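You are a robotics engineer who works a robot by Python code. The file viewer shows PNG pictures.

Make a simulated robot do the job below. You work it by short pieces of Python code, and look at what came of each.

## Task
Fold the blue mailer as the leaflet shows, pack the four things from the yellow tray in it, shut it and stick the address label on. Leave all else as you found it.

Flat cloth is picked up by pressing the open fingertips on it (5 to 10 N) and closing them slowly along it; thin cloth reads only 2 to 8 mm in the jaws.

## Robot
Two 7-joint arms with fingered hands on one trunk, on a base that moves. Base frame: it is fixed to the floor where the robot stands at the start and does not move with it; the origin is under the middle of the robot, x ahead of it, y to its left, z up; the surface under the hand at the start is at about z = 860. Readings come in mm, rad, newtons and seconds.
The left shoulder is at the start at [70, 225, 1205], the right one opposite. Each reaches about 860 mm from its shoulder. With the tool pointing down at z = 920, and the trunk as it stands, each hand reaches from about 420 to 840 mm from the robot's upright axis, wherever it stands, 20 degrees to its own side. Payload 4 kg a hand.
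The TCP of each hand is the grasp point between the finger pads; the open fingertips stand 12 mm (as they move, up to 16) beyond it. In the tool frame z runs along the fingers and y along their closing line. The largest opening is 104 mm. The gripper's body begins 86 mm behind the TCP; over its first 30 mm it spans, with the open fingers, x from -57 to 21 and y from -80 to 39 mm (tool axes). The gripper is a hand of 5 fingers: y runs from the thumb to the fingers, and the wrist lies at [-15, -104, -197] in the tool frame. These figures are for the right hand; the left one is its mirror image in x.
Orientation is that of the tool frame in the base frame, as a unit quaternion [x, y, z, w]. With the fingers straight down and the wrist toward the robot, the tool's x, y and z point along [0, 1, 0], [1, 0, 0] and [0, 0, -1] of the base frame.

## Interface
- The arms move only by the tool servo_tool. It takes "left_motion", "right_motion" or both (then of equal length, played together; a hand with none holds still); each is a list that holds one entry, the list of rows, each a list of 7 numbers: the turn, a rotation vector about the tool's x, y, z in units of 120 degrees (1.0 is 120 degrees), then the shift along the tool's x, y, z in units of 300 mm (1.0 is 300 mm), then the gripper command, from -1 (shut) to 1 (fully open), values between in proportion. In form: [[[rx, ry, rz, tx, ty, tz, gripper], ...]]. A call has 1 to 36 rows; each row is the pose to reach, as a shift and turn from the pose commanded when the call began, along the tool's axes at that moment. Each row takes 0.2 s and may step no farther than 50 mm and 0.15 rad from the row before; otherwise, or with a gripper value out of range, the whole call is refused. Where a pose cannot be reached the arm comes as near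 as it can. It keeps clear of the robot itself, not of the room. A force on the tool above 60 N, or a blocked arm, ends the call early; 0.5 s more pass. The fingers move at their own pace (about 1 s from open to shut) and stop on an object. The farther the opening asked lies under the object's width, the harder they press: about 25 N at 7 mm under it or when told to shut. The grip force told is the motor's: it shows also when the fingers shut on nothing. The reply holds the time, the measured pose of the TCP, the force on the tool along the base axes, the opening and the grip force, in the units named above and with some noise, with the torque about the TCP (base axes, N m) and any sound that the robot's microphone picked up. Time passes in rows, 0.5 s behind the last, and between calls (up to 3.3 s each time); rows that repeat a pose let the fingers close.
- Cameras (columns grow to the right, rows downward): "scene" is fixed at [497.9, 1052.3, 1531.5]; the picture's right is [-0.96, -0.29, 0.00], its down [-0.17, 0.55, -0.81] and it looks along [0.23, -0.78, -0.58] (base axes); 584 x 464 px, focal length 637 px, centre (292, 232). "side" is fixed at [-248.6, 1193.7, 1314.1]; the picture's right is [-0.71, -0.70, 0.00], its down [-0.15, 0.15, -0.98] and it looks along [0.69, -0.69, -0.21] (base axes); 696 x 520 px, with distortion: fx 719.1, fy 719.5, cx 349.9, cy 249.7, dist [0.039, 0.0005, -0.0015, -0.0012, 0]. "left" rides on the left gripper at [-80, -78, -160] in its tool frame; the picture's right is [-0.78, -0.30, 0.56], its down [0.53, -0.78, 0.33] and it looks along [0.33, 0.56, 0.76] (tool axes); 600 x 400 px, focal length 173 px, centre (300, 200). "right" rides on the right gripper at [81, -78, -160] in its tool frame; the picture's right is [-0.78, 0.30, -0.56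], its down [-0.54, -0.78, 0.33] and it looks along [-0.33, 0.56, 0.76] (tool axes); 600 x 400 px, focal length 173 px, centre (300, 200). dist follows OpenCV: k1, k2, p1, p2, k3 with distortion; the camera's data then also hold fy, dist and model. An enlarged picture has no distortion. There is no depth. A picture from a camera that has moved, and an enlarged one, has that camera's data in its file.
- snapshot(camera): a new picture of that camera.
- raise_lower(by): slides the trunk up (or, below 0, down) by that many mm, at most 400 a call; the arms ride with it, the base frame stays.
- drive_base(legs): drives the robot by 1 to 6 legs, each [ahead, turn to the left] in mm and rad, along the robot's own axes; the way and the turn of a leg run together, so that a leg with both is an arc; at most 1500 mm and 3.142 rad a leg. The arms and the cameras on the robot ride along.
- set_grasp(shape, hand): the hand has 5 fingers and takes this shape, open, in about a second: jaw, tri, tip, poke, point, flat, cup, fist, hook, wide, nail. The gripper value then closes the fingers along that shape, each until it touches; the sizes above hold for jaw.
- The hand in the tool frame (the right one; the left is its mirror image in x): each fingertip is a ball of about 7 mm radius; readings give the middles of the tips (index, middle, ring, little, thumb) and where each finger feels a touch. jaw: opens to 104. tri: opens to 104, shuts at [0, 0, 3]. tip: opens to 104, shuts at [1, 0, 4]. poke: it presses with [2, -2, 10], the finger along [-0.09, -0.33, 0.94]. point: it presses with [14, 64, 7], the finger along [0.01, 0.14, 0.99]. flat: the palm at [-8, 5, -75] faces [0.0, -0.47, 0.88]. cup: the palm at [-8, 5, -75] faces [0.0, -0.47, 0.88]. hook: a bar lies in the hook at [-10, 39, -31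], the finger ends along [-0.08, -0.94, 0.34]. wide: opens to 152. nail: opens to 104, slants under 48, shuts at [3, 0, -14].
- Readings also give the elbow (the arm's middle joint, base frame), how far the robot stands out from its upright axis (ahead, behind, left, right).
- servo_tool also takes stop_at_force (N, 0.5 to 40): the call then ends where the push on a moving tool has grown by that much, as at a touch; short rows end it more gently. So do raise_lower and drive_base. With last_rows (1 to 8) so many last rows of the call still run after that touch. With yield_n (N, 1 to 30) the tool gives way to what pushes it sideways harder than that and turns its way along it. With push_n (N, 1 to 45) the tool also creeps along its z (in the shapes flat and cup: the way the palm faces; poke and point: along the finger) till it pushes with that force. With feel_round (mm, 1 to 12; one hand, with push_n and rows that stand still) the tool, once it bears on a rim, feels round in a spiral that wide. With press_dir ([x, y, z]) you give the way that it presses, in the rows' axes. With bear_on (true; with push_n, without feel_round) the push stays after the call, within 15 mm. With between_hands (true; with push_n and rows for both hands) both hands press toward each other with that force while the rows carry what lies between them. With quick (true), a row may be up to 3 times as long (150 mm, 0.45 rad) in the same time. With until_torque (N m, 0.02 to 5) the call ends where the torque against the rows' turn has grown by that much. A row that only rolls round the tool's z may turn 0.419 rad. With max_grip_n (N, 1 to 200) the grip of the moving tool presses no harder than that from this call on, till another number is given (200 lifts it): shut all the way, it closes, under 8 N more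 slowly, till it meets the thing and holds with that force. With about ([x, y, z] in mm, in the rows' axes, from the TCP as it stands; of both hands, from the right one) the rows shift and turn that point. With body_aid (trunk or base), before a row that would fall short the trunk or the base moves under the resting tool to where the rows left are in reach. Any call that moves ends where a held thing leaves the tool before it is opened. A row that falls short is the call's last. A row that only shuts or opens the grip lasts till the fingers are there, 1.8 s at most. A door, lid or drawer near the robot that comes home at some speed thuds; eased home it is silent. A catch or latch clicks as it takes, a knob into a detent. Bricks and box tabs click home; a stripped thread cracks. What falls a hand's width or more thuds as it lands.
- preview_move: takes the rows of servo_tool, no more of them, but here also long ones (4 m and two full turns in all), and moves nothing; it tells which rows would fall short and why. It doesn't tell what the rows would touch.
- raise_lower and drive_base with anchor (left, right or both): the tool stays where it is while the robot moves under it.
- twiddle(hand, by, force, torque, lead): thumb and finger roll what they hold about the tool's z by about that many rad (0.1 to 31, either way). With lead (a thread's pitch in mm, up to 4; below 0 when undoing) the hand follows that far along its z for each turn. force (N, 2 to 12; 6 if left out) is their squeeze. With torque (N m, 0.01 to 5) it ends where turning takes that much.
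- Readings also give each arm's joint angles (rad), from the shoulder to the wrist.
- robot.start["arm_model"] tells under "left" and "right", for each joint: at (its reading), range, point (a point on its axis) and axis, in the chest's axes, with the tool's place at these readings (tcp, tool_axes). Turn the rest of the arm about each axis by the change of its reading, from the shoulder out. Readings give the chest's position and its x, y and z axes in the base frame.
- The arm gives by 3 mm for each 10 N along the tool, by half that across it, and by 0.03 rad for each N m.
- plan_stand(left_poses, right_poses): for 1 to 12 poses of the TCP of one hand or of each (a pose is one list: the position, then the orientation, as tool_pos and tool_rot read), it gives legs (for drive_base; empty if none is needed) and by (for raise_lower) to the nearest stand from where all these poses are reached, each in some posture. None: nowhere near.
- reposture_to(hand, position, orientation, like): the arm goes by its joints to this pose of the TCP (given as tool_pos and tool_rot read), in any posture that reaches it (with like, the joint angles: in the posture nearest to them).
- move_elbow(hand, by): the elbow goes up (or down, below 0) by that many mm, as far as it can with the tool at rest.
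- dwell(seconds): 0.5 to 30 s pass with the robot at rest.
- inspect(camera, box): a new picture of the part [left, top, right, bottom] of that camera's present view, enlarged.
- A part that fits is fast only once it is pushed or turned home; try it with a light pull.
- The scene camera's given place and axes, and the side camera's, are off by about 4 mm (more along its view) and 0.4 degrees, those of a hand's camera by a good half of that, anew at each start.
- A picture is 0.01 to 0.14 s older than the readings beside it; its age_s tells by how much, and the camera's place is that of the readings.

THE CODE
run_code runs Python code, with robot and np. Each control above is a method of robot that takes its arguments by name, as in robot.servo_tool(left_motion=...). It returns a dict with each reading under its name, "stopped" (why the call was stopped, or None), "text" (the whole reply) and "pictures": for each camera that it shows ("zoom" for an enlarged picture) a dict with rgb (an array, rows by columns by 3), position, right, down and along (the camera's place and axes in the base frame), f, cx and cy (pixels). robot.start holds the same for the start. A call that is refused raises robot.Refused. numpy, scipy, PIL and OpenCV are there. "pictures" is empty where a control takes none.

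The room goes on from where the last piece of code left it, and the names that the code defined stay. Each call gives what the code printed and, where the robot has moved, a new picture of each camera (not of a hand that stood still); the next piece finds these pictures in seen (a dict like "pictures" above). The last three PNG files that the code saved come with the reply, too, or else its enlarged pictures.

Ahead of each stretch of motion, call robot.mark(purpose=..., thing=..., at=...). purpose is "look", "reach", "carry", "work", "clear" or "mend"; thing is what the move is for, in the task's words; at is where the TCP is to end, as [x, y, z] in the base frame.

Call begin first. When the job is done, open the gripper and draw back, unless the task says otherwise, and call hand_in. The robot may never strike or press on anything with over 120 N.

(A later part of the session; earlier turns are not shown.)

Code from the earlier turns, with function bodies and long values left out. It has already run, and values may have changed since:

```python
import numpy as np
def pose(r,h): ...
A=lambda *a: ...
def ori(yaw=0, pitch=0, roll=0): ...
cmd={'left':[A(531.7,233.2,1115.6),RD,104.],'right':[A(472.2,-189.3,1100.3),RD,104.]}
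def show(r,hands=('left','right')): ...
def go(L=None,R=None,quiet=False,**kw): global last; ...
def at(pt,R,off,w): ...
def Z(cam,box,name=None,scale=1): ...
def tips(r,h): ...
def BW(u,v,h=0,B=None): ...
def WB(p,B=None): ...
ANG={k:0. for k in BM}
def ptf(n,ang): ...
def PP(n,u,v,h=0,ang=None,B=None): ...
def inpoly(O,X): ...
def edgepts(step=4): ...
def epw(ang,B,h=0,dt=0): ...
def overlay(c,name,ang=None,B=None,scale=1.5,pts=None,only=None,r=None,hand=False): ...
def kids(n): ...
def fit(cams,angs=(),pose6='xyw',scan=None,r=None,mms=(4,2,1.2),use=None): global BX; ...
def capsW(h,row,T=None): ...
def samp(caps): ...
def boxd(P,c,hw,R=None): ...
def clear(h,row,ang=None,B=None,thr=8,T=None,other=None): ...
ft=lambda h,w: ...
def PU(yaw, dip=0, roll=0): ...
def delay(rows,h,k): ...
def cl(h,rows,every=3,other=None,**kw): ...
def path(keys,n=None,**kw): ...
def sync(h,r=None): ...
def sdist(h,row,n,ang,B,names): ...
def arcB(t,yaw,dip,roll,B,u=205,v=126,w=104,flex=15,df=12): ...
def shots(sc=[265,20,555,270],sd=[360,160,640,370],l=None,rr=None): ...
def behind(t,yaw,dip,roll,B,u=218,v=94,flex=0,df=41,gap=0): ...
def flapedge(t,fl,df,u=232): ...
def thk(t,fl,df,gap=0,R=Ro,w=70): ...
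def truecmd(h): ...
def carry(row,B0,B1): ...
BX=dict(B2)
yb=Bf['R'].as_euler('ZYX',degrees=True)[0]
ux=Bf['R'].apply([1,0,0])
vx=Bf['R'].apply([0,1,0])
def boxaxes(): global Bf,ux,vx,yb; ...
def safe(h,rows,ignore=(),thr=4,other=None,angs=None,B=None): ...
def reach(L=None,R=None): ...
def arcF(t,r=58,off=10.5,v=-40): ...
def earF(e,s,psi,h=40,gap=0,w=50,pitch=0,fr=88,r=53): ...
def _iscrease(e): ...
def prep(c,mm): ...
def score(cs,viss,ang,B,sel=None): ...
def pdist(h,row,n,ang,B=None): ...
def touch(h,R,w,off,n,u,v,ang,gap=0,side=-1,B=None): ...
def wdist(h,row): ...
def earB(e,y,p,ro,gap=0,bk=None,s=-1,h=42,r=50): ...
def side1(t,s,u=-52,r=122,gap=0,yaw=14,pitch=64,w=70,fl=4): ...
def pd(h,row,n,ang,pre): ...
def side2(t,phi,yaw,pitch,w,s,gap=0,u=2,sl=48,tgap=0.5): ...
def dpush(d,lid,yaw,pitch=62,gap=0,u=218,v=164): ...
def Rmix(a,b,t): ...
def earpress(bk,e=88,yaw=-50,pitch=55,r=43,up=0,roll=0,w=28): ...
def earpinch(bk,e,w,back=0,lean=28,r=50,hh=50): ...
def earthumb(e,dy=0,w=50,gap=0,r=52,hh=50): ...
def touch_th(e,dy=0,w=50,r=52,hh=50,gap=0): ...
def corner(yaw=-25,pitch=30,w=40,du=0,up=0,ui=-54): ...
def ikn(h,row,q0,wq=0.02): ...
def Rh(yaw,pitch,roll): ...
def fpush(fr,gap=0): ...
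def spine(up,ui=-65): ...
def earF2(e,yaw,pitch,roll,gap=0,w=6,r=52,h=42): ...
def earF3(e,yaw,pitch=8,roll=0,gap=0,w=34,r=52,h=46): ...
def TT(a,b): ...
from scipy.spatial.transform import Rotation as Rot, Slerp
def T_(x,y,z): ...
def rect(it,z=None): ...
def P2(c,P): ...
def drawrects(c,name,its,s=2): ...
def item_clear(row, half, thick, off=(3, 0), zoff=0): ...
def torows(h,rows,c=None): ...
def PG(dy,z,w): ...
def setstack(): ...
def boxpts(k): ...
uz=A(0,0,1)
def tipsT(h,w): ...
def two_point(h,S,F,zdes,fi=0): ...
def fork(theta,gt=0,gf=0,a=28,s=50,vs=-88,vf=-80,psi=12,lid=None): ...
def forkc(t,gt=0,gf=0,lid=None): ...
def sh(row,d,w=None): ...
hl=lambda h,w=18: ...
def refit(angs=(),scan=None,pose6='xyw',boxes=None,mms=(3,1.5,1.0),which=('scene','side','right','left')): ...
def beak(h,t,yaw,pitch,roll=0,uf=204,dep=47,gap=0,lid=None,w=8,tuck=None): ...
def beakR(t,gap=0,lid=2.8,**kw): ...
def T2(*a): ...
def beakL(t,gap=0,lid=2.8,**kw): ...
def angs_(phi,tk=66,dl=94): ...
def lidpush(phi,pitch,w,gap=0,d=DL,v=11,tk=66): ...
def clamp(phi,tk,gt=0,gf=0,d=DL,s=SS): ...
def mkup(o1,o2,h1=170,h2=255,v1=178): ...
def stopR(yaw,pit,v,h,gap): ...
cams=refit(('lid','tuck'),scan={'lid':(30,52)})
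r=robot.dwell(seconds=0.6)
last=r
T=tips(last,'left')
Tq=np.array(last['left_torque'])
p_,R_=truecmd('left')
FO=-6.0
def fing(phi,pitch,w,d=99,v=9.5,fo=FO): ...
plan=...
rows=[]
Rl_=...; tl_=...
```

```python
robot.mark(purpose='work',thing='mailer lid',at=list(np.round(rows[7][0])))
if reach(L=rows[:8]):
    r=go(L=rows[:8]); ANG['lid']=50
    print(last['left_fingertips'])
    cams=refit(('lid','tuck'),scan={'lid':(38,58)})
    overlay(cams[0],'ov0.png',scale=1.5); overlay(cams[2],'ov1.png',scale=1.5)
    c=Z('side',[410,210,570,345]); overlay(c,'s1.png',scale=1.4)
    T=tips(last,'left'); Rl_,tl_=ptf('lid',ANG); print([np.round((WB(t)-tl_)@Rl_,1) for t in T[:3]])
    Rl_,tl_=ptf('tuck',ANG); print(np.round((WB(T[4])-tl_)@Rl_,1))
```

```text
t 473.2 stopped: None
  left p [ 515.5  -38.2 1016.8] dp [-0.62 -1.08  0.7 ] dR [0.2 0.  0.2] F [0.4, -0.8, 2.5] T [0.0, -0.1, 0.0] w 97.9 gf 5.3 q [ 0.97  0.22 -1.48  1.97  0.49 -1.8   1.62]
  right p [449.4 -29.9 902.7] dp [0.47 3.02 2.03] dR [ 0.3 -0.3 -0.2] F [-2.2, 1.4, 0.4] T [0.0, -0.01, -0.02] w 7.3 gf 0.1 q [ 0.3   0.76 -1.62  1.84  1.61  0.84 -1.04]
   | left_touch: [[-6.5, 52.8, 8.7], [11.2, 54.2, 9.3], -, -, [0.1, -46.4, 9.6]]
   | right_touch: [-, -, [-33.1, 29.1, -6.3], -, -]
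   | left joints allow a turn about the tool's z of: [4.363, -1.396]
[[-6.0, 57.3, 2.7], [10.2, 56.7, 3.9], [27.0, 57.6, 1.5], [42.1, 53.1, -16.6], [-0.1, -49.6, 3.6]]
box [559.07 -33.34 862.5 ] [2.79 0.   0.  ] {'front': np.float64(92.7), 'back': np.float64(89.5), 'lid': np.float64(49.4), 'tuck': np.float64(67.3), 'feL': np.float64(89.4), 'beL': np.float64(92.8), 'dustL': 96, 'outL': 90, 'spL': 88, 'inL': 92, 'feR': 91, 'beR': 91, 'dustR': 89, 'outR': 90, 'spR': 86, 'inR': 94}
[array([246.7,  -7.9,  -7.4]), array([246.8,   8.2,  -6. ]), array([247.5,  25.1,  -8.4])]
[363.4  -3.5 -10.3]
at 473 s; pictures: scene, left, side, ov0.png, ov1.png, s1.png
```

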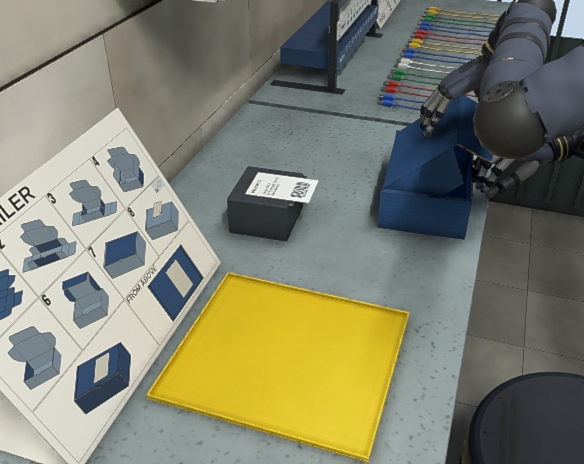

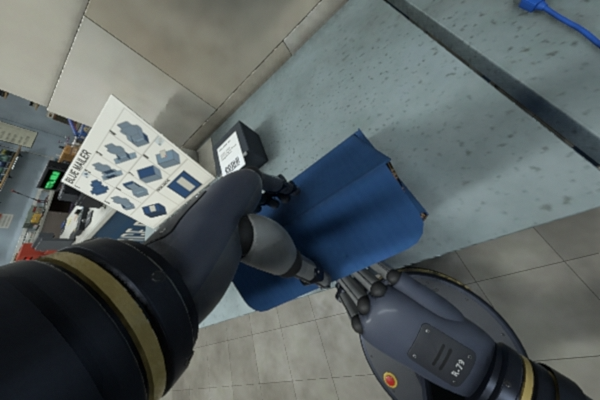

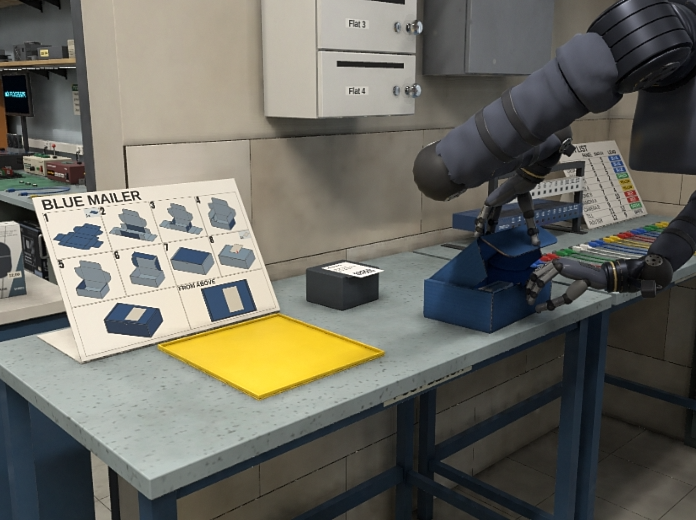

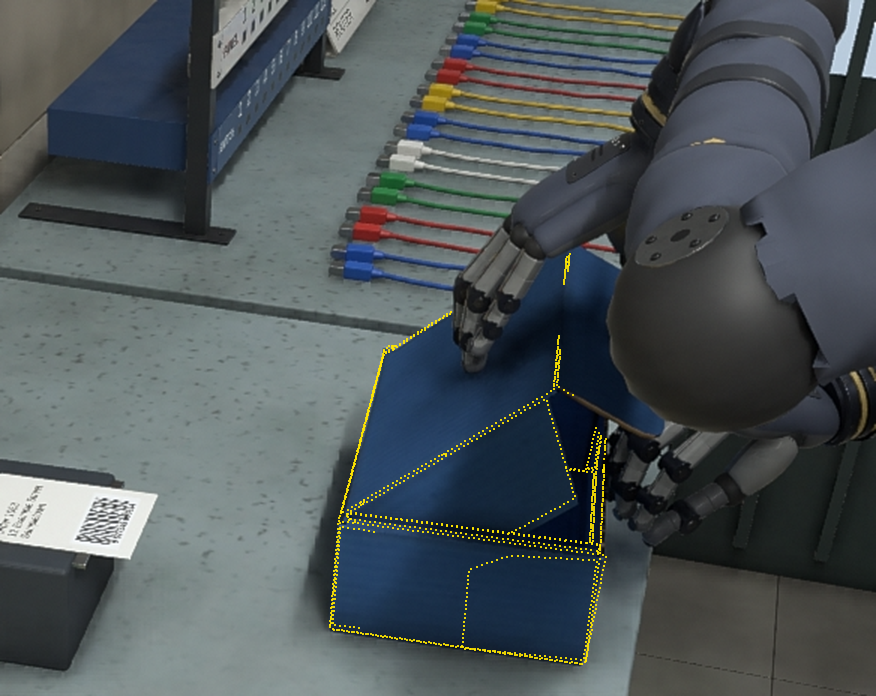

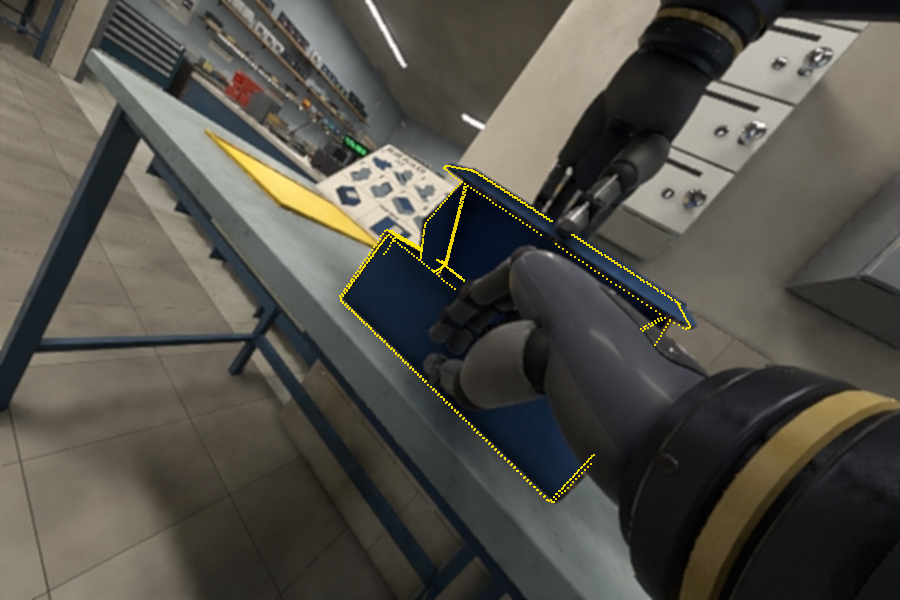

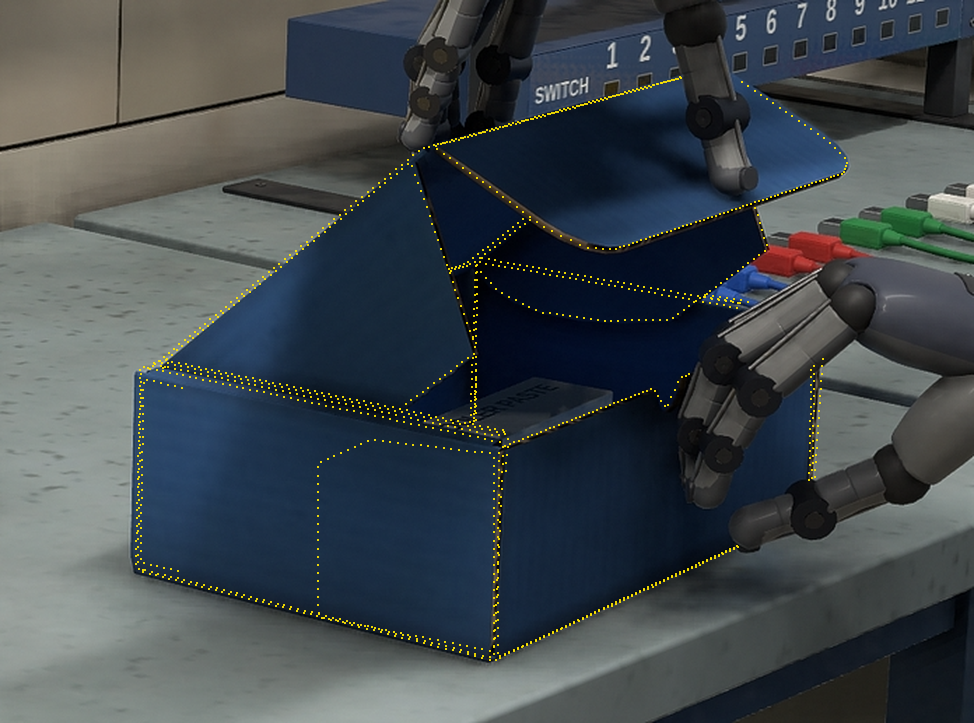

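```python
TL=np.array(last['left_fingertips']); rowL=[*pose(last,'left'),98]
def lidR(phi,yaw,pit,roll=0,d=62,v=-48,gap=-3.3,tk=67):
    an=angs_(phi,tk,96); R=ori(yb+yaw,pit,roll)
    row,nm,Q=touch('right',R,8,tipsT('right',8)[4],'lid',154+d,v,an,gap,-1)
    return row,an,nm,Q
def tuckL(phi,tk,w=60,s=45,v=-6,gt=-2.2,hover=8):
    an=angs_(phi,tk,96); S=PP('tuck',303+s,v,-10.8-gt,an); T=tipsT('left',w); Rl_,tl_=ptf('lid',an)
    best=None
    for pit in np.arange(-30,70,0.25):
        R=ori(yb,pit); F=S+R.apply(T[1]-T[4]); q=(WB(F)-tl_)@Rl_
        if q[2]<=-6.5-hover: best=(pit,q); break
    return list(at(S,ori(yb,best[0]),T[4],w)),an,best
for yaw,pit in ((85,40),(85,25),(70,35),(95,40)):
  for phi,tk in ((49.4,67),(56,107),(68,107),(90,90)):
    row,an,nm,Q=lidR(phi,yaw,pit,tk=tk)
    oth=rowL if phi<50 else (tuckL(phi,tk)[0] if phi<80 else None)
    print((yaw,pit),phi,np.round(WB(row[0])),nm,np.round(Q),round(wdist('right',row)),{k:v for k,v in clear('right',row,an,None,20,None,oth).items() if k in('lid','tuck','hand','spR','back')})
for phi,tk in ((50,67),(52,85),(55,107),(63,107),(68,107)):
    row,an,b=tuckL(phi,tk); print(phi,tk,np.round(WB(row[0])),b[0],np.round(b[1]),clear('left',row,an,None,10))
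```

```text
(85, 40) 49.4 [ 37. -41. 133.] th3 [216. -48.  -8.] 515 {'lid': ('th3', -3.2), 'hand': ('idx2', 'idx2', 9.0)}
(85, 40) 56 [ 31. -41. 128.] th3 [216. -48.  -8.] 514 {'lid': ('th3', -3.2), 'hand': ('idx2', 'idx2', 9.9)}
(85, 40) 68 [ 24. -41. 118.] th3 [216. -48.  -8.] 514 {'lid': ('th3', -3.2), 'hand': ('idx2', 'idx2', 15.7)}
(85, 40) 90 [ 16. -41.  95.] th3 [216. -48.  -8.] 522 {'lid': ('th3', -3.2)}
(85, 25) 49.4 [ 37. -38. 131.] th3 [216. -48.  -8.] 488 {'lid': ('th3', -3.2), 'hand': ('idx1', 'idx2', 1.4)}
(85, 25) 56 [ 32. -38. 126.] th3 [216. -48.  -8.] 486 {'lid': ('th3', -3.2), 'hand': ('idx1', 'idx2', 4.1)}
(85, 25) 68 [ 24. -38. 115.] th3 [216. -48.  -8.] 485 {'lid': ('th3', -3.2), 'hand': ('idx2', 'idx2', 12.3)}
(85, 25) 90 [ 17. -38.  93.] th3 [216. -48.  -8.] 491 {'lid': ('th3', -3.2)}
(70, 35) 49.4 [ 39. -40. 133.] th3 [216. -48.  -8.] 464 {'lid': ('th3', -3.2), 'hand': ('idx1', 'idx1', 9.3)}
(70, 35) 56 [ 34. -40. 128.] th3 [216. -48.  -8.] 463 {'lid': ('th3', -3.2), 'hand': ('idx2', 'idx2', 11.4)}
(70, 35) 68 [ 26. -40. 117.] th3 [216. -48.  -8.] 463 {'lid': ('th3', -3.2), 'hand': ('idx2', 'idx2', 18.9)}
(70, 35) 90 [ 19. -40.  94.] th3 [216. -48.  -8.] 472 {'lid': ('th3', -3.2)}
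(95, 40) 49.4 [ 35. -41. 133.] th3 [216. -48.  -8.] 543 {'lid': ('th3', -3.2), 'hand': ('idx2', 'idx2', 8.3)}
(95, 40) 56 [ 30. -41. 128.] th3 [216. -48.  -8.] 542 {'lid': ('th3', -3.2), 'hand': ('idx2', 'idx2', 9.1)}
(95, 40) 68 [ 23. -41. 118.] th3 [216. -48.  -8.] 541 {'lid': ('th3', -3.2), 'hand': ('idx2', 'idx2', 13.9)}
(95, 40) 90 [ 15. -41.  95.] th3 [216. -48.  -8.] 548 {'lid': ('th3', -3.2)}
50 67 [-42.  -6. 167.] 5.25 [275.   5. -15.] {'lid': ('idx3', 4.2), 'tuck': ('th3', -2.2)}
52 85 [-40.  -6. 155.] 14.25 [269.   5. -15.] {'lid': ('idx3', 4.2), 'tuck': ('th3', -2.2)}
55 107 [-31.  -6. 138.] 19.0 [253.   5. -15.] {'lid': ('idx3', 4.1), 'tuck': ('th3', -2.2)}
63 107 [-38.  -6. 122.] 27.0 [253.   5. -15.] {'lid': ('idx3', 4.1), 'tuck': ('th3', -2.2)}
68 107 [-42.  -6. 112.] 32.0 [253.   5. -15.] {'front': ('th3', 6.8), 'lid': ('idx3', 4.1), 'tuck': ('th3', -2.2)}
at 473 s; pictures: none, as the robot has not moved
```

```python
sync('right'); cmd['right'][2]=8; cR_=cmd['right']
e,an,nm,Q=lidR(ANG['lid'],75,45,v=-55,gap=-1.0)
print(np.round(WB(e[0])),clear('right',e,None,None,20,None,rowL))
keys=[cR_,[cR_[0]-28*ux-22*vx+2*uz,cR_[1],8],[BW(-135,-150,75),Rmix(cR_[1],e[1],0.35),8],[BW(-55,-200,135),Rmix(cR_[1],e[1],0.75),8],[BW(32,-150,165),e[1],8],[e[0]+6*ux+16*uz-14*vx,e[1],8],e]
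rR=path(keys,n=19)
for i,r_ in enumerate(rR): print(i,np.round(WB(r_[0])),clear('right',r_,None,None,16,None,rowL))
print(reach(R=rR))
q=np.array(last['right_joint angles'])
for r_ in rR[::3]+[rR[-1]]:
    q=ikn('right',r_,q)[0]; print(q)
```

```text
[ 40. -49. 137.] {'lid': ('th2', -0.9), 'dustR': ('th1', 6.8), 'hand': ('idx2', 'idx2', 18.9)}
0 [-114.    6.   40.] {'front': ('ring2', 4.0)}
1 [-128.   -2.   41.] {}
2 [-138.  -19.   43.] {}
3 [-138.  -49.   47.] {}
4 [-138.  -85.   54.] {}
5 [-138. -120.   63.] {}
6 [-135. -147.   73.] {}
7 [-125. -166.   87.] {}
8 [-101. -184.  107.] {}
9 [ -72. -197.  126.] {}
10 [ -44. -199.  140.] {}
11 [ -12. -188.  152.] {}
12 [  18. -169.  162.] {}
13 [  33. -147.  165.] {}
14 [  40. -115.  163.] {}
15 [ 44. -81. 158.] {}
16 [ 46. -61. 152.] {'lid': ('th2', 14.1), 'hand': ('idx2', 'idx2', 31.2)}
17 [ 42. -52. 141.] {'lid': ('th2', 3.3), 'dustR': ('th1', 10.3), 'hand': ('idx2', 'idx2', 21.9)}
18 [ 40. -49. 137.] {'lid': ('th2', -0.9), 'dustR': ('th1', 6.8), 'hand': ('idx2', 'idx2', 18.9)}
True
[ 0.29  0.76 -1.63  1.85  1.6   0.85 -1.05]
[ 0.3   0.93 -1.69  1.9   1.46  0.88 -0.89]
[ 0.53  1.22 -1.82  1.87  1.    0.82 -0.31]
[ 0.93  1.3  -1.91  1.72  0.48  0.84  0.38]
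[ 1.2   1.07 -1.97  1.48  0.28  0.94  0.75]
[ 1.18  0.9  -1.92  1.5   0.34  0.77  0.73]
[ 1.12  0.83 -1.89  1.49  0.37  0.71  0.67]
[ 1.12  0.83 -1.89  1.49  0.37  0.71  0.67]
at 473 s; pictures: scene, side
```

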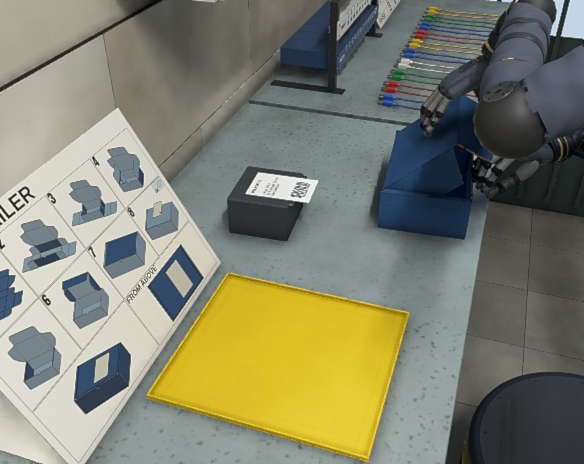

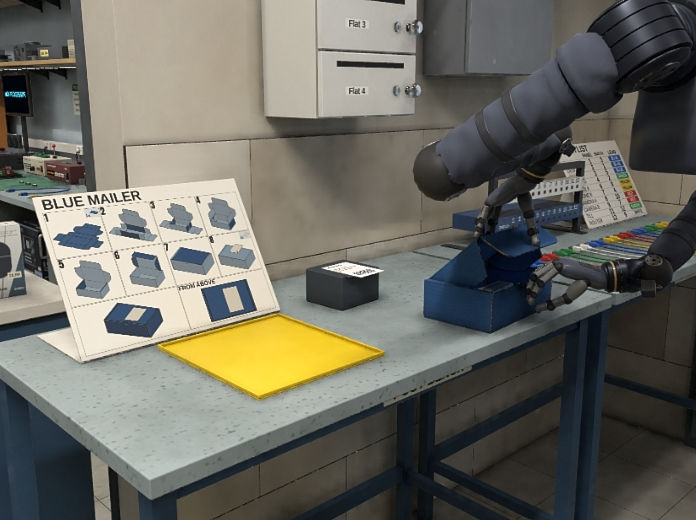

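```python
c1=Z('scene',[300,0,520,260],'a.png',3)
c2=Z('side',[360,110,600,370],'b.png',3)
c3=Z('left',[0,0,600,400],'c.png',1.5)
show(last)
```

```text
t 473.2 stopped: None
  left p [ 515.5  -38.2 1016.8] dp [-0.62 -1.08  0.7 ] dR [0.2 0.  0.2] F [0.4, -0.8, 2.5] T [0.0, -0.1, 0.0] w 97.9 gf 5.3 q [ 0.97  0.22 -1.48  1.97  0.49 -1.8   1.62]
  right p [449.4 -29.9 902.7] dp [0. 0. 0.] dR [0. 0. 0.] F [-2.2, 1.4, 0.4] T [0.0, -0.01, -0.02] w 7.3 gf 0.1 q [ 0.3   0.76 -1.62  1.84  1.61  0.84 -1.04]
   | left_touch: [[-6.5, 52.8, 8.7], [11.2, 54.2, 9.3], -, -, [0.1, -46.4, 9.6]]
   | right_touch: [-, -, [-33.1, 29.1, -6.3], -, -]
   | left joints allow a turn about the tool's z of: [4.363, -1.396]
at 473 s; pictures: a.png, c.png
```

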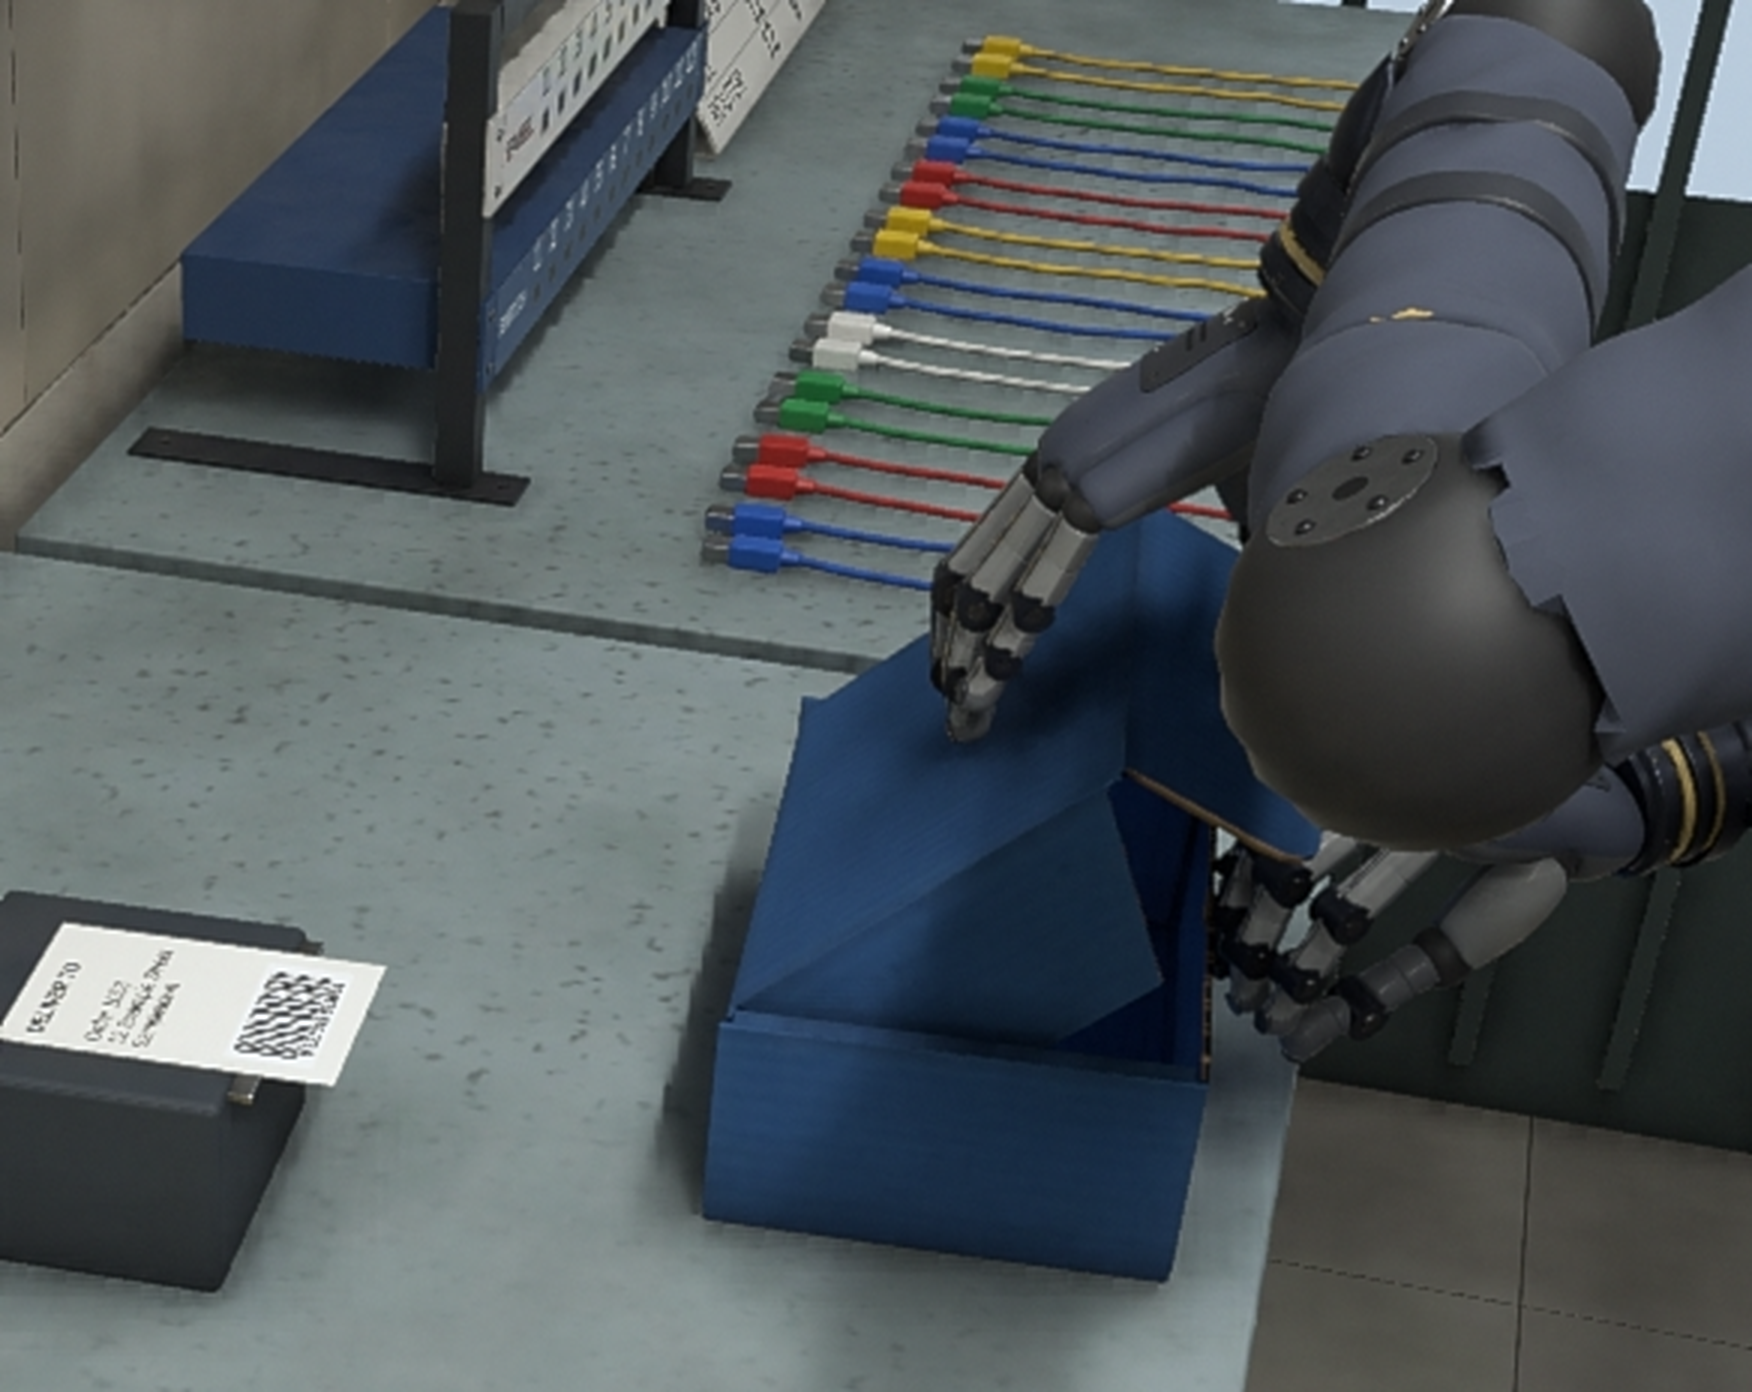

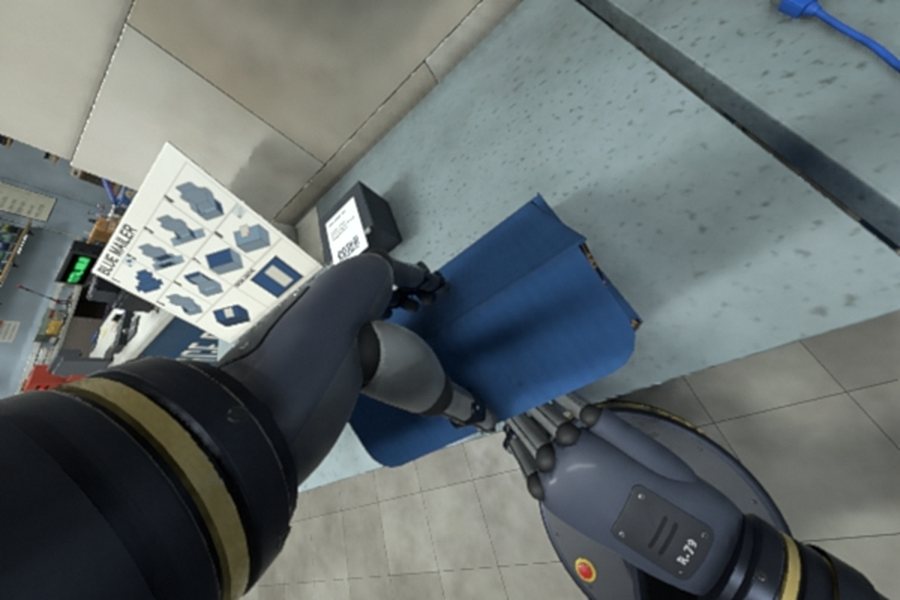

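```python
robot.mark(purpose='reach',thing='lid of the blue mailer',at=[float(x) for x in rR[-1][0]])
r=go(R=rR+[rR[-1]]*2)
cs=refit(('lid','tuck'))
print(ANG['lid'],ANG['tuck'],BX['p'])
overlay(cs[0],'a.png',scale=2); overlay(cs[1],'b.png',scale=2); overlay(cs[2],'c.png',scale=1.5)
```

```text
t 478.1 stopped: stopped in row 21 (left hand): the held thing left the tool; the commanded pose is now the measured one
  left p [ 517.3  -38.4 1016.6] dp [ 1.18 -1.28  0.5 ] dR [0.2 0.2 0.2] F [1.3, 0.9, 1.0] T [0.0, -0.09, 0.0] w 79.9 gf 0.0 q [ 0.97  0.23 -1.48  1.97  0.49 -1.79  1.62]
  right p [602.  -81.5 998.6] dp [-0.05  0.1  -0.19] dR [ 0.  -0.   0.1] F [-0.4, 0.2, -0.8] T [0.0, 0.0, 0.04] w 7.3 gf 0.1 q [ 1.07  0.84 -1.82  1.48  0.29  0.7   0.72]
   | left_mean force: [1.01, 0.18, 0.74]
   | left_touch: [-, [11.6, 48.1, 11.3], -, -, -]
   | right_mean force: [0.14, 0.05, -0.6]
   | right joints allow a turn about the tool's z of: [2.967, -4.189]
   | stopped in row 21 (left hand): the held thing left the tool; the commanded pose is now the measured one
box [556.95 -32.8  862.5 ] [2.44 0.   0.  ] {'front': np.float64(92.7), 'back': np.float64(89.5), 'lid': np.float64(52.5), 'tuck': np.float64(65.8), 'feL': np.float64(89.4), 'beL': np.float64(92.8), 'dustL': 96, 'outL': 90, 'spL': 88, 'inL': 92, 'feR': 91, 'beR': 91, 'dustR': 89, 'outR': 90, 'spR': 86, 'inR': 94}
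52.487148766013966 65.81283458754315 [556.95 -32.8  862.5 ]
at 478 s; pictures: scene, right, left, side, a.png, b.png, c.png
```

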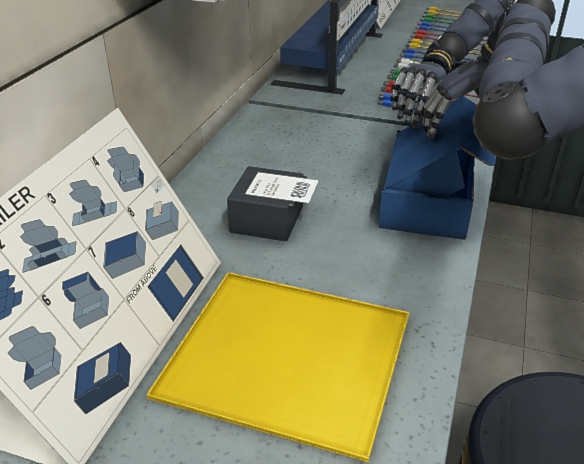

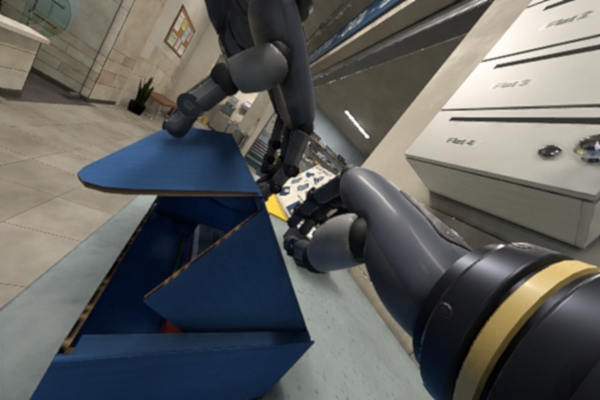

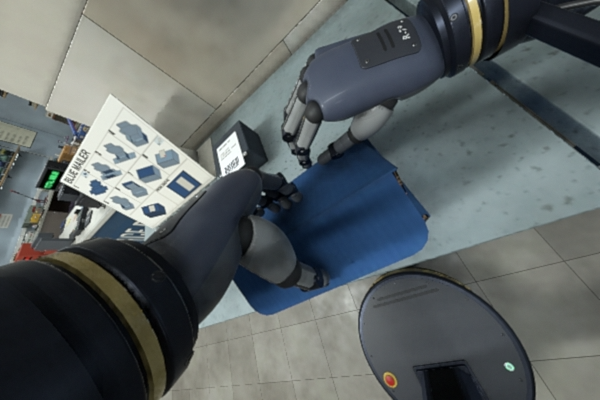

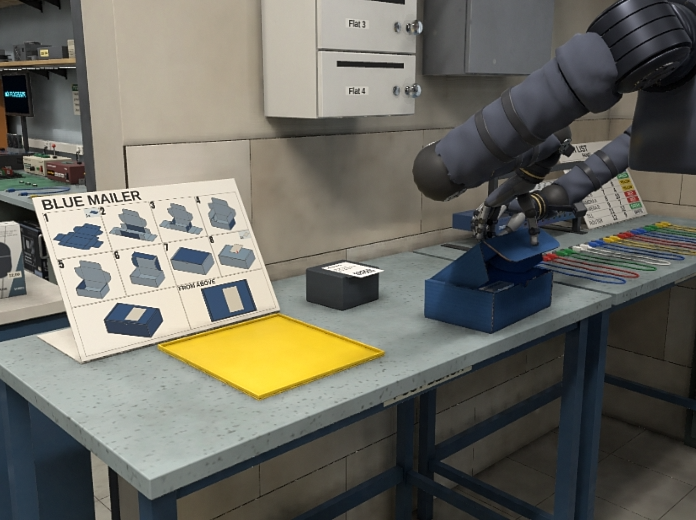

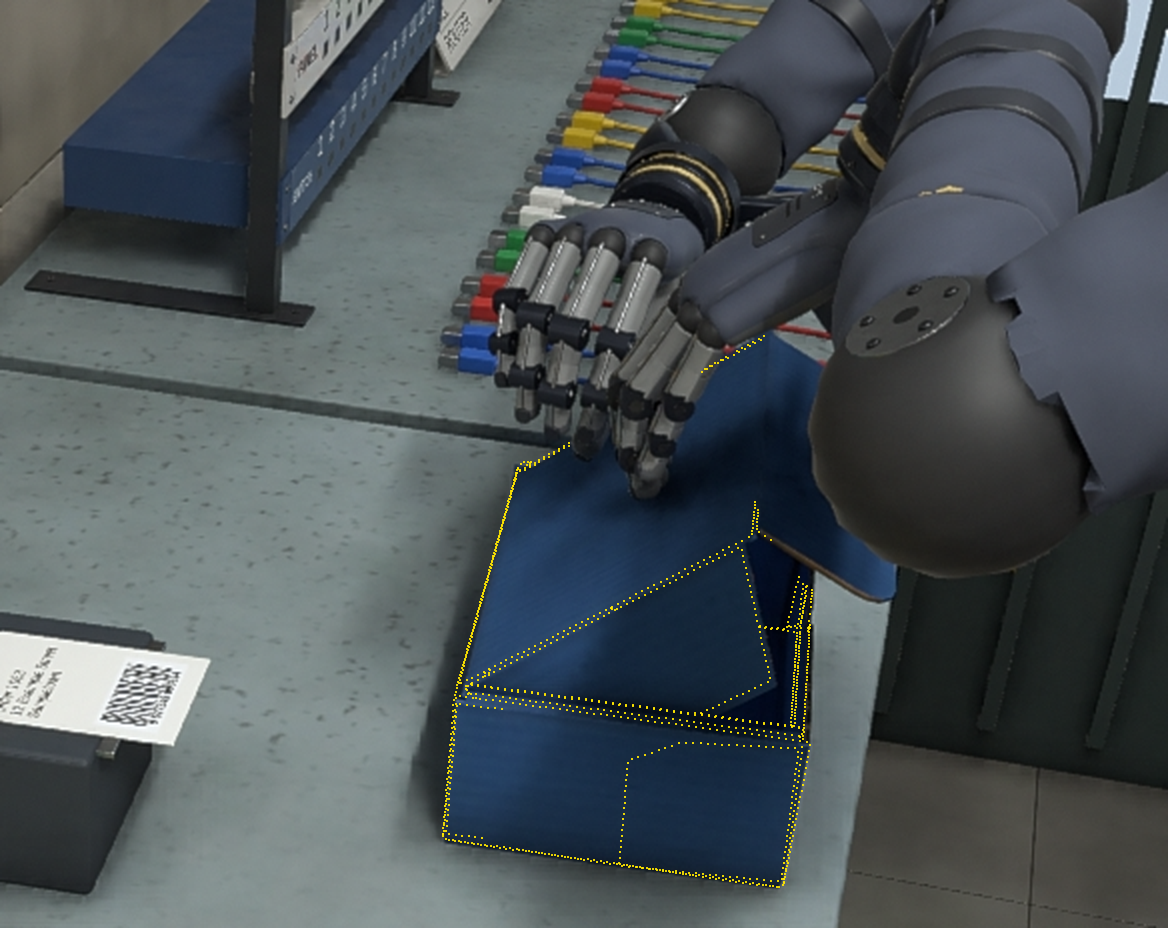

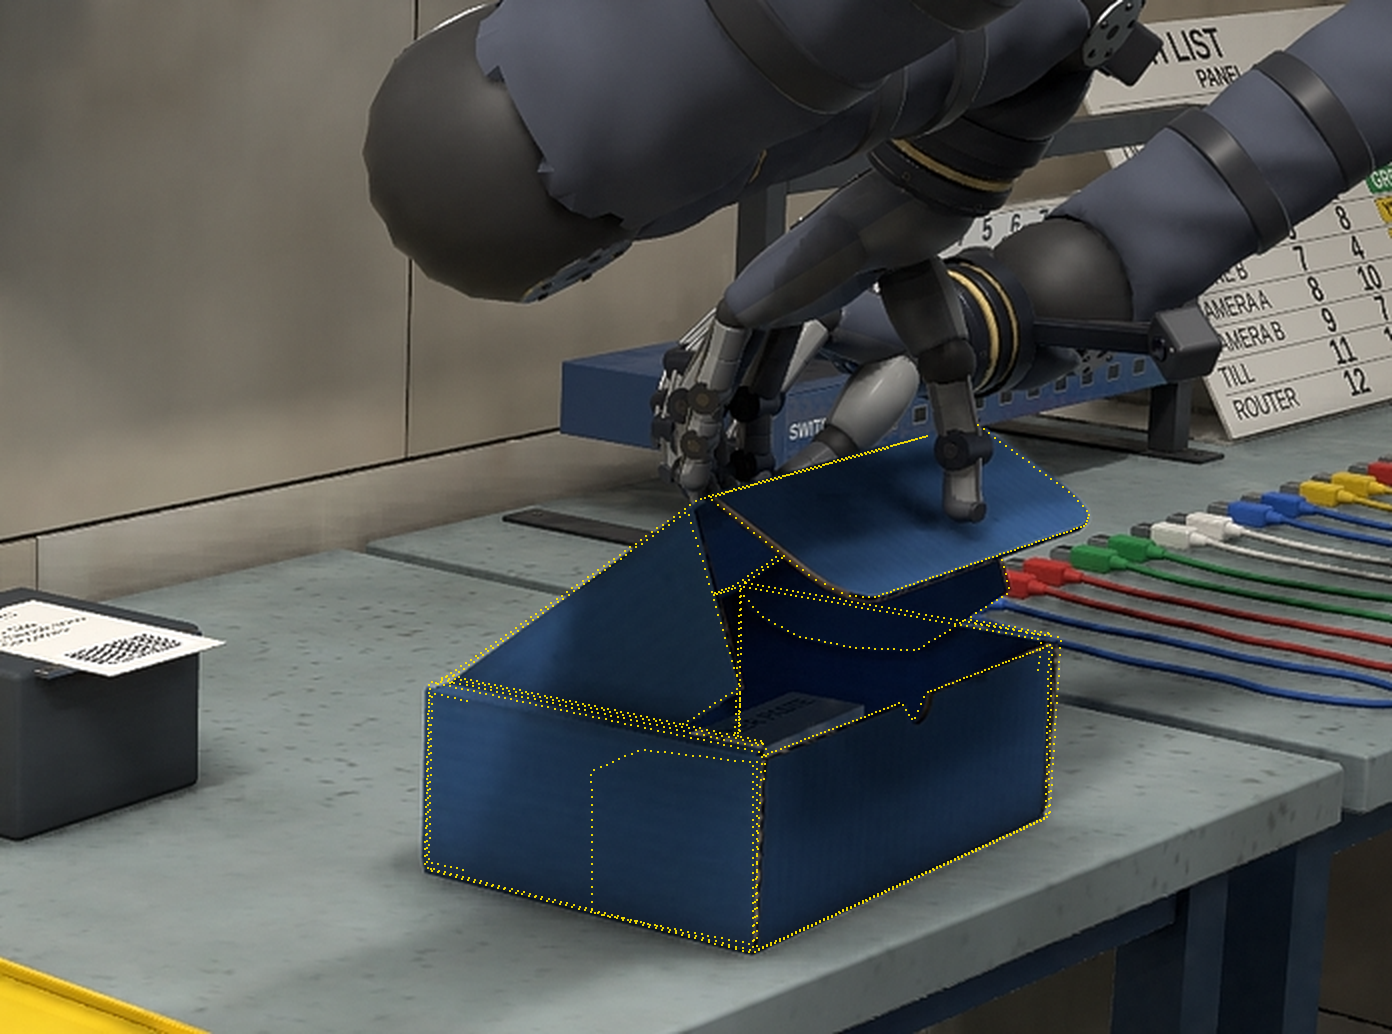

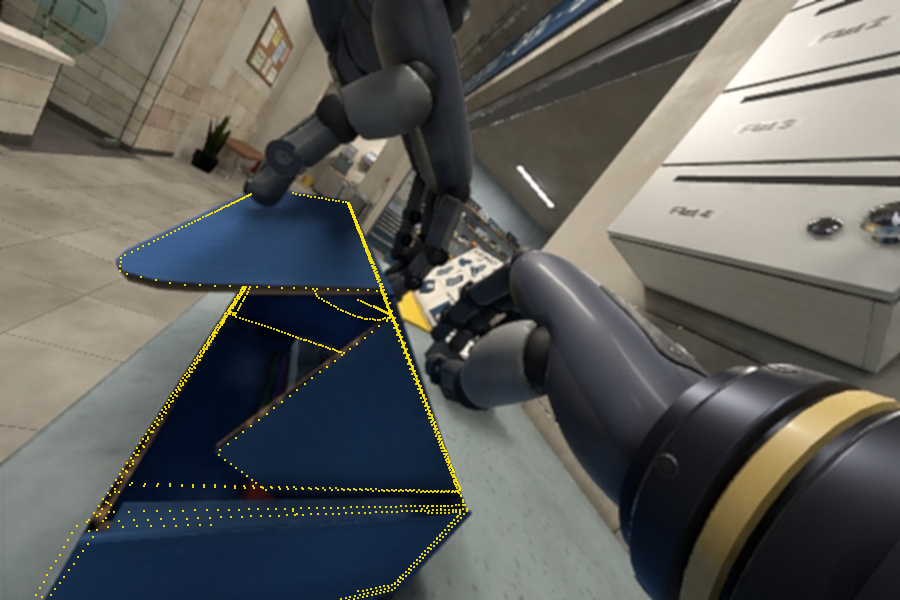

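```python
print(cmd['left'][0],cmd['left'][2],cmd['right'][0],cmd['right'][2])
pL,RL=pose(last,'left'); pR,RR=pose(last,'right')
print('L',clear('left',[pL,RL,80],thr=15)); print('R',clear('right',[pR,RR,8],thr=15))
for w in (60,70,80):
  print('w',w)
  for phi,tk in [(53,66),(53.5,80),(54,95),(55,107),(59,108),(63,107),(68,102)]:
    row,an,best=tuckL(phi,tk,w=w)
    rr,_,nm,Q=lidR(phi,75,45 if phi<60 else 42,v=-55)
    print(phi,tk,'pit',best[0],np.round(best[1],0),row[0].round(1),clear('left',row,ang=an,thr=6,other=rr),'| R',nm,Q.round(0),rr[0].round(1), 'tip',WB(PP('tuck',373,0,-3,an)).round(1))
```

```text
[ 516.12  -37.12 1016.1 ] 82 [602.05 -81.6  998.79] 8.0
L {'lid': ('mid3', -2.1), 'tuck': ('th3', 2.7)}
R {'lid': ('th2', 4.2), 'dustR': ('th1', 12.4)}
w 60
53 66 pit 7.75 [275.   5. -15.] [ 510.3  -40.8 1023.8] {'lid': ('idx3', 4.2), 'tuck': ('th3', -2.2)} | R th2 [224. -74. -10.] [594.2 -80.1 994.4] tip [-103.5   -0.   136.9]
53.5 80 pit 14.25 [271.   5. -15.] [ 513.3  -40.7 1016.4] {'lid': ('idx3', 4.3), 'tuck': ('th3', -2.2)} | R th2 [224. -74. -10.] [593.8 -80.1 994. ] tip [-94.6  -0.  121.1]
54 95 pit 18.0 [263.   5. -15.] [ 519.6  -40.4 1008.2] {'lid': ('idx3', 4.1), 'tuck': ('th3', -2.2)} | R th2 [224. -74. -10.] [593.3 -80.1 993.5] tip [-81.3   0.  107.5]
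55 107 pit 19.0 [253.   5. -15.] [ 526.3  -40.1 1000.7] {'lid': ('idx3', 4.1), 'tuck': ('th3', -2.2), 'hand': ('idx2', 'idx2', 17.9)} | R th2 [224. -74. -10.] [592.5 -80.1 992.6] tip [-68.7  -0.   98. ]
59 108 pit 23.0 [252.   5. -15.] [523.  -40.2 992.6] {'lid': ('idx3', 4.2), 'tuck': ('th3', -2.2), 'hand': ('idx2', 'idx2', 18.9)} | R th3 [216. -55.  -8.] [589.4 -80.3 988.9] tip [-68.7   0.   87.4]
63 107 pit 27.0 [253.   5. -15.] [518.8 -40.4 985. ] {'lid': ('idx3', 4.1), 'tuck': ('th3', -2.2), 'hand': ('idx2', 'idx2', 20.2)} | R th3 [216. -55.  -8.] [586.9 -79.8 985. ] tip [-70.2   0.   77.5]
68 102 pit 32.25 [257.   5. -15.] [511.4 -40.7 976.1] {'lid': ('idx3', 4.1), 'tuck': ('th3', -2.2)} | R th3 [216. -55.  -8.] [584.  -80.  980.4] tip [-75.7   0.   65.7]
w 70
53 66 pit 1.5 [262.   5. -15.] [ 515.9  -40.5 1019.7] {'lid': ('mid3', 4.3), 'tuck': ('th3', -2.2), 'hand': ('idx2', 'idx2', 20.5)} | R th2 [224. -74. -10.] [594.2 -80.1 994.4] tip [-103.5   -0.   136.9]
53.5 80 pit 6.75 [257.   5. -15.] [ 519.5  -40.4 1012.1] {'lid': ('mid3', 4.4), 'tuck': ('th3', -2.2), 'hand': ('idx2', 'idx2', 18.4)} | R th2 [224. -74. -10.] [593.8 -80.1 994. ] tip [-94.6  -0.  121.1]
54 95 pit 9.75 [248.   5. -15.] [ 526.2  -40.1 1003.8] {'lid': ('idx3', 4.3), 'tuck': ('th3', -2.2), 'hand': ('idx2', 'idx2', 13.8)} | R th2 [224. -74. -10.] [593.3 -80.1 993.5] tip [-81.3   0.  107.5]
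55 107 pit 10.75 [238.   5. -15.] [532.9 -39.8 996.3] {'lid': ('idx3', 4.4), 'tuck': ('th3', -2.2), 'hand': ('idx2', 'idx2', 10.0)} | R th2 [224. -74. -10.] [592.5 -80.1 992.6] tip [-68.7  -0.   98. ]
59 108 pit 14.5 [237.   5. -15.] [530.  -39.9 988.6] {'lid': ('idx3', 4.2), 'tuck': ('th3', -2.2), 'hand': ('idx2', 'idx2', 10.4)} | R th3 [216. -55.  -8.] [589.4 -80.3 988.9] tip [-68.7   0.   87.4]
63 107 pit 18.75 [238.   5. -15.] [526.  -40.1 981.6] {'lid': ('idx3', 4.4), 'tuck': ('th3', -2.2), 'hand': ('idx2', 'idx2', 10.3)} | R th3 [216. -55.  -8.] [586.9 -79.8 985. ] tip [-70.2   0.   77.5]
68 102 pit 24.0 [242.   5. -15.] [518.9 -40.4 973.4] {'lid': ('idx3', 4.4), 'tuck': ('th3', -2.2), 'hand': ('idx2', 'idx2', 14.1)} | R th3 [216. -55.  -8.] [584.  -80.  980.4] tip [-75.7   0.   65.7]
w 80
53 66 pit -3.0 [250.   5. -15.] [ 521.1  -40.3 1016. ] {'lid': ('mid3', 4.4), 'tuck': ('th3', -2.2), 'hand': ('idx2', 'idx2', 13.7)} | R th2 [224. -74. -10.] [594.2 -80.1 994.4] tip [-103.5   -0.   136.9]
53.5 80 pit 1.25 [244.   5. -15.] [ 525.   -40.2 1008. ] {'lid': ('mid3', 4.3), 'tuck': ('th3', -2.2), 'hand': ('idx2', 'idx2', 11.4)} | R th2 [224. -74. -10.] [593.8 -80.1 994. ] tip [-94.6  -0.  121.1]
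54 95 pit 4.0 [234.   5. -15.] [532.  -39.9 999.8] {'lid': ('mid3', 4.4), 'tuck': ('th3', -2.2), 'hand': ('idx2', 'idx2', 9.1)} | R th2 [224. -74. -10.] [593.3 -80.1 993.5] tip [-81.3   0.  107.5]
55 107 pit 5.0 [225.   5. -15.] [538.7 -39.6 992.4] {'lid': ('mid3', 4.5), 'tuck': ('th3', -2.2), 'hand': ('idx2', 'idx2', 9.0)} | R th2 [224. -74. -10.] [592.5 -80.1 992.6] tip [-68.7  -0.   98. ]
59 108 pit 8.75 [224.   5. -15.] [536.1 -39.7 985.1] {'lid': ('mid3', 4.3), 'tuck': ('th3', -2.2), 'hand': ('idx2', 'idx2', 8.9)} | R th3 [216. -55.  -8.] [589.4 -80.3 988.9] tip [-68.7   0.   87.4]
63 107 pit 13.0 [225.   5. -15.] [532.3 -39.9 978.5] {'lid': ('mid3', 4.5), 'tuck': ('th3', -2.2), 'hand': ('idx2', 'idx2', 7.1)} | R th3 [216. -55.  -8.] [586.9 -79.8 985. ] tip [-70.2   0.   77.5]
68 102 pit 18.0 [229.   5. -15.] [525.5 -40.1 970.7] {'lid': ('mid3', 4.2), 'tuck': ('th3', -2.2), 'hand': ('idx2', 'idx2', 8.3)} | R th3 [216. -55.  -8.] [584.  -80.  980.4] tip [-75.7   0.   65.7]
at 478 s; pictures: none, as the robot has not moved
```

```python
rr=list(lidR(54,75,45,v=-55,gap=-3.3)[0])
a=path([cmd['right'],rr],n=3)
an=angs_(54,66,96)
t0,_,_=tuckL(54,66,gt=1.0)
L0=cmd['left']
k1=sh(L0,A(2,0,6),82)
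k1b=[ (k1[0]+t0[0])/2+A(0,0,4), Rmix(L0[1],t0[1],0.5) if True else None, 60]
b=path([L0,k1,k1b,t0],n=6)
for x in b: print(x[0].round(1),x[2],clear('left',x,ang=an,thr=8,other=rr))
Lr=[L0]*3+b+[b[-1]]*2; Rr=a+[a[-1]]*8
print(reach(L=Lr,R=Rr))
```

```text
[ 518.1  -37.1 1022.7] 81.80556494031153 {'lid': ('mid3', 6.6), 'hand': ('idx2', 'idx2', 18.4)}
[ 516.2  -37.8 1025.7] 71.31896505570157 {'lid': ('mid3', 7.0), 'hand': ('idx2', 'idx2', 21.9)}
[ 513.2  -38.9 1026.8] 60.337702960039216 {'lid': ('mid3', 5.8), 'tuck': ('th3', 6.1)}
[ 510.9  -39.7 1026.5] 60.0 {'lid': ('mid3', 6.1), 'tuck': ('th3', 4.9)}
[ 508.6  -40.5 1024.8] 60.0 {'lid': ('mid3', 5.2), 'tuck': ('th3', 2.6)}
[ 507.5  -40.9 1023.5] 60.0 {'lid': ('mid3', 4.3), 'tuck': ('th3', 1.0)}
True
at 478 s; pictures: scene, side
```

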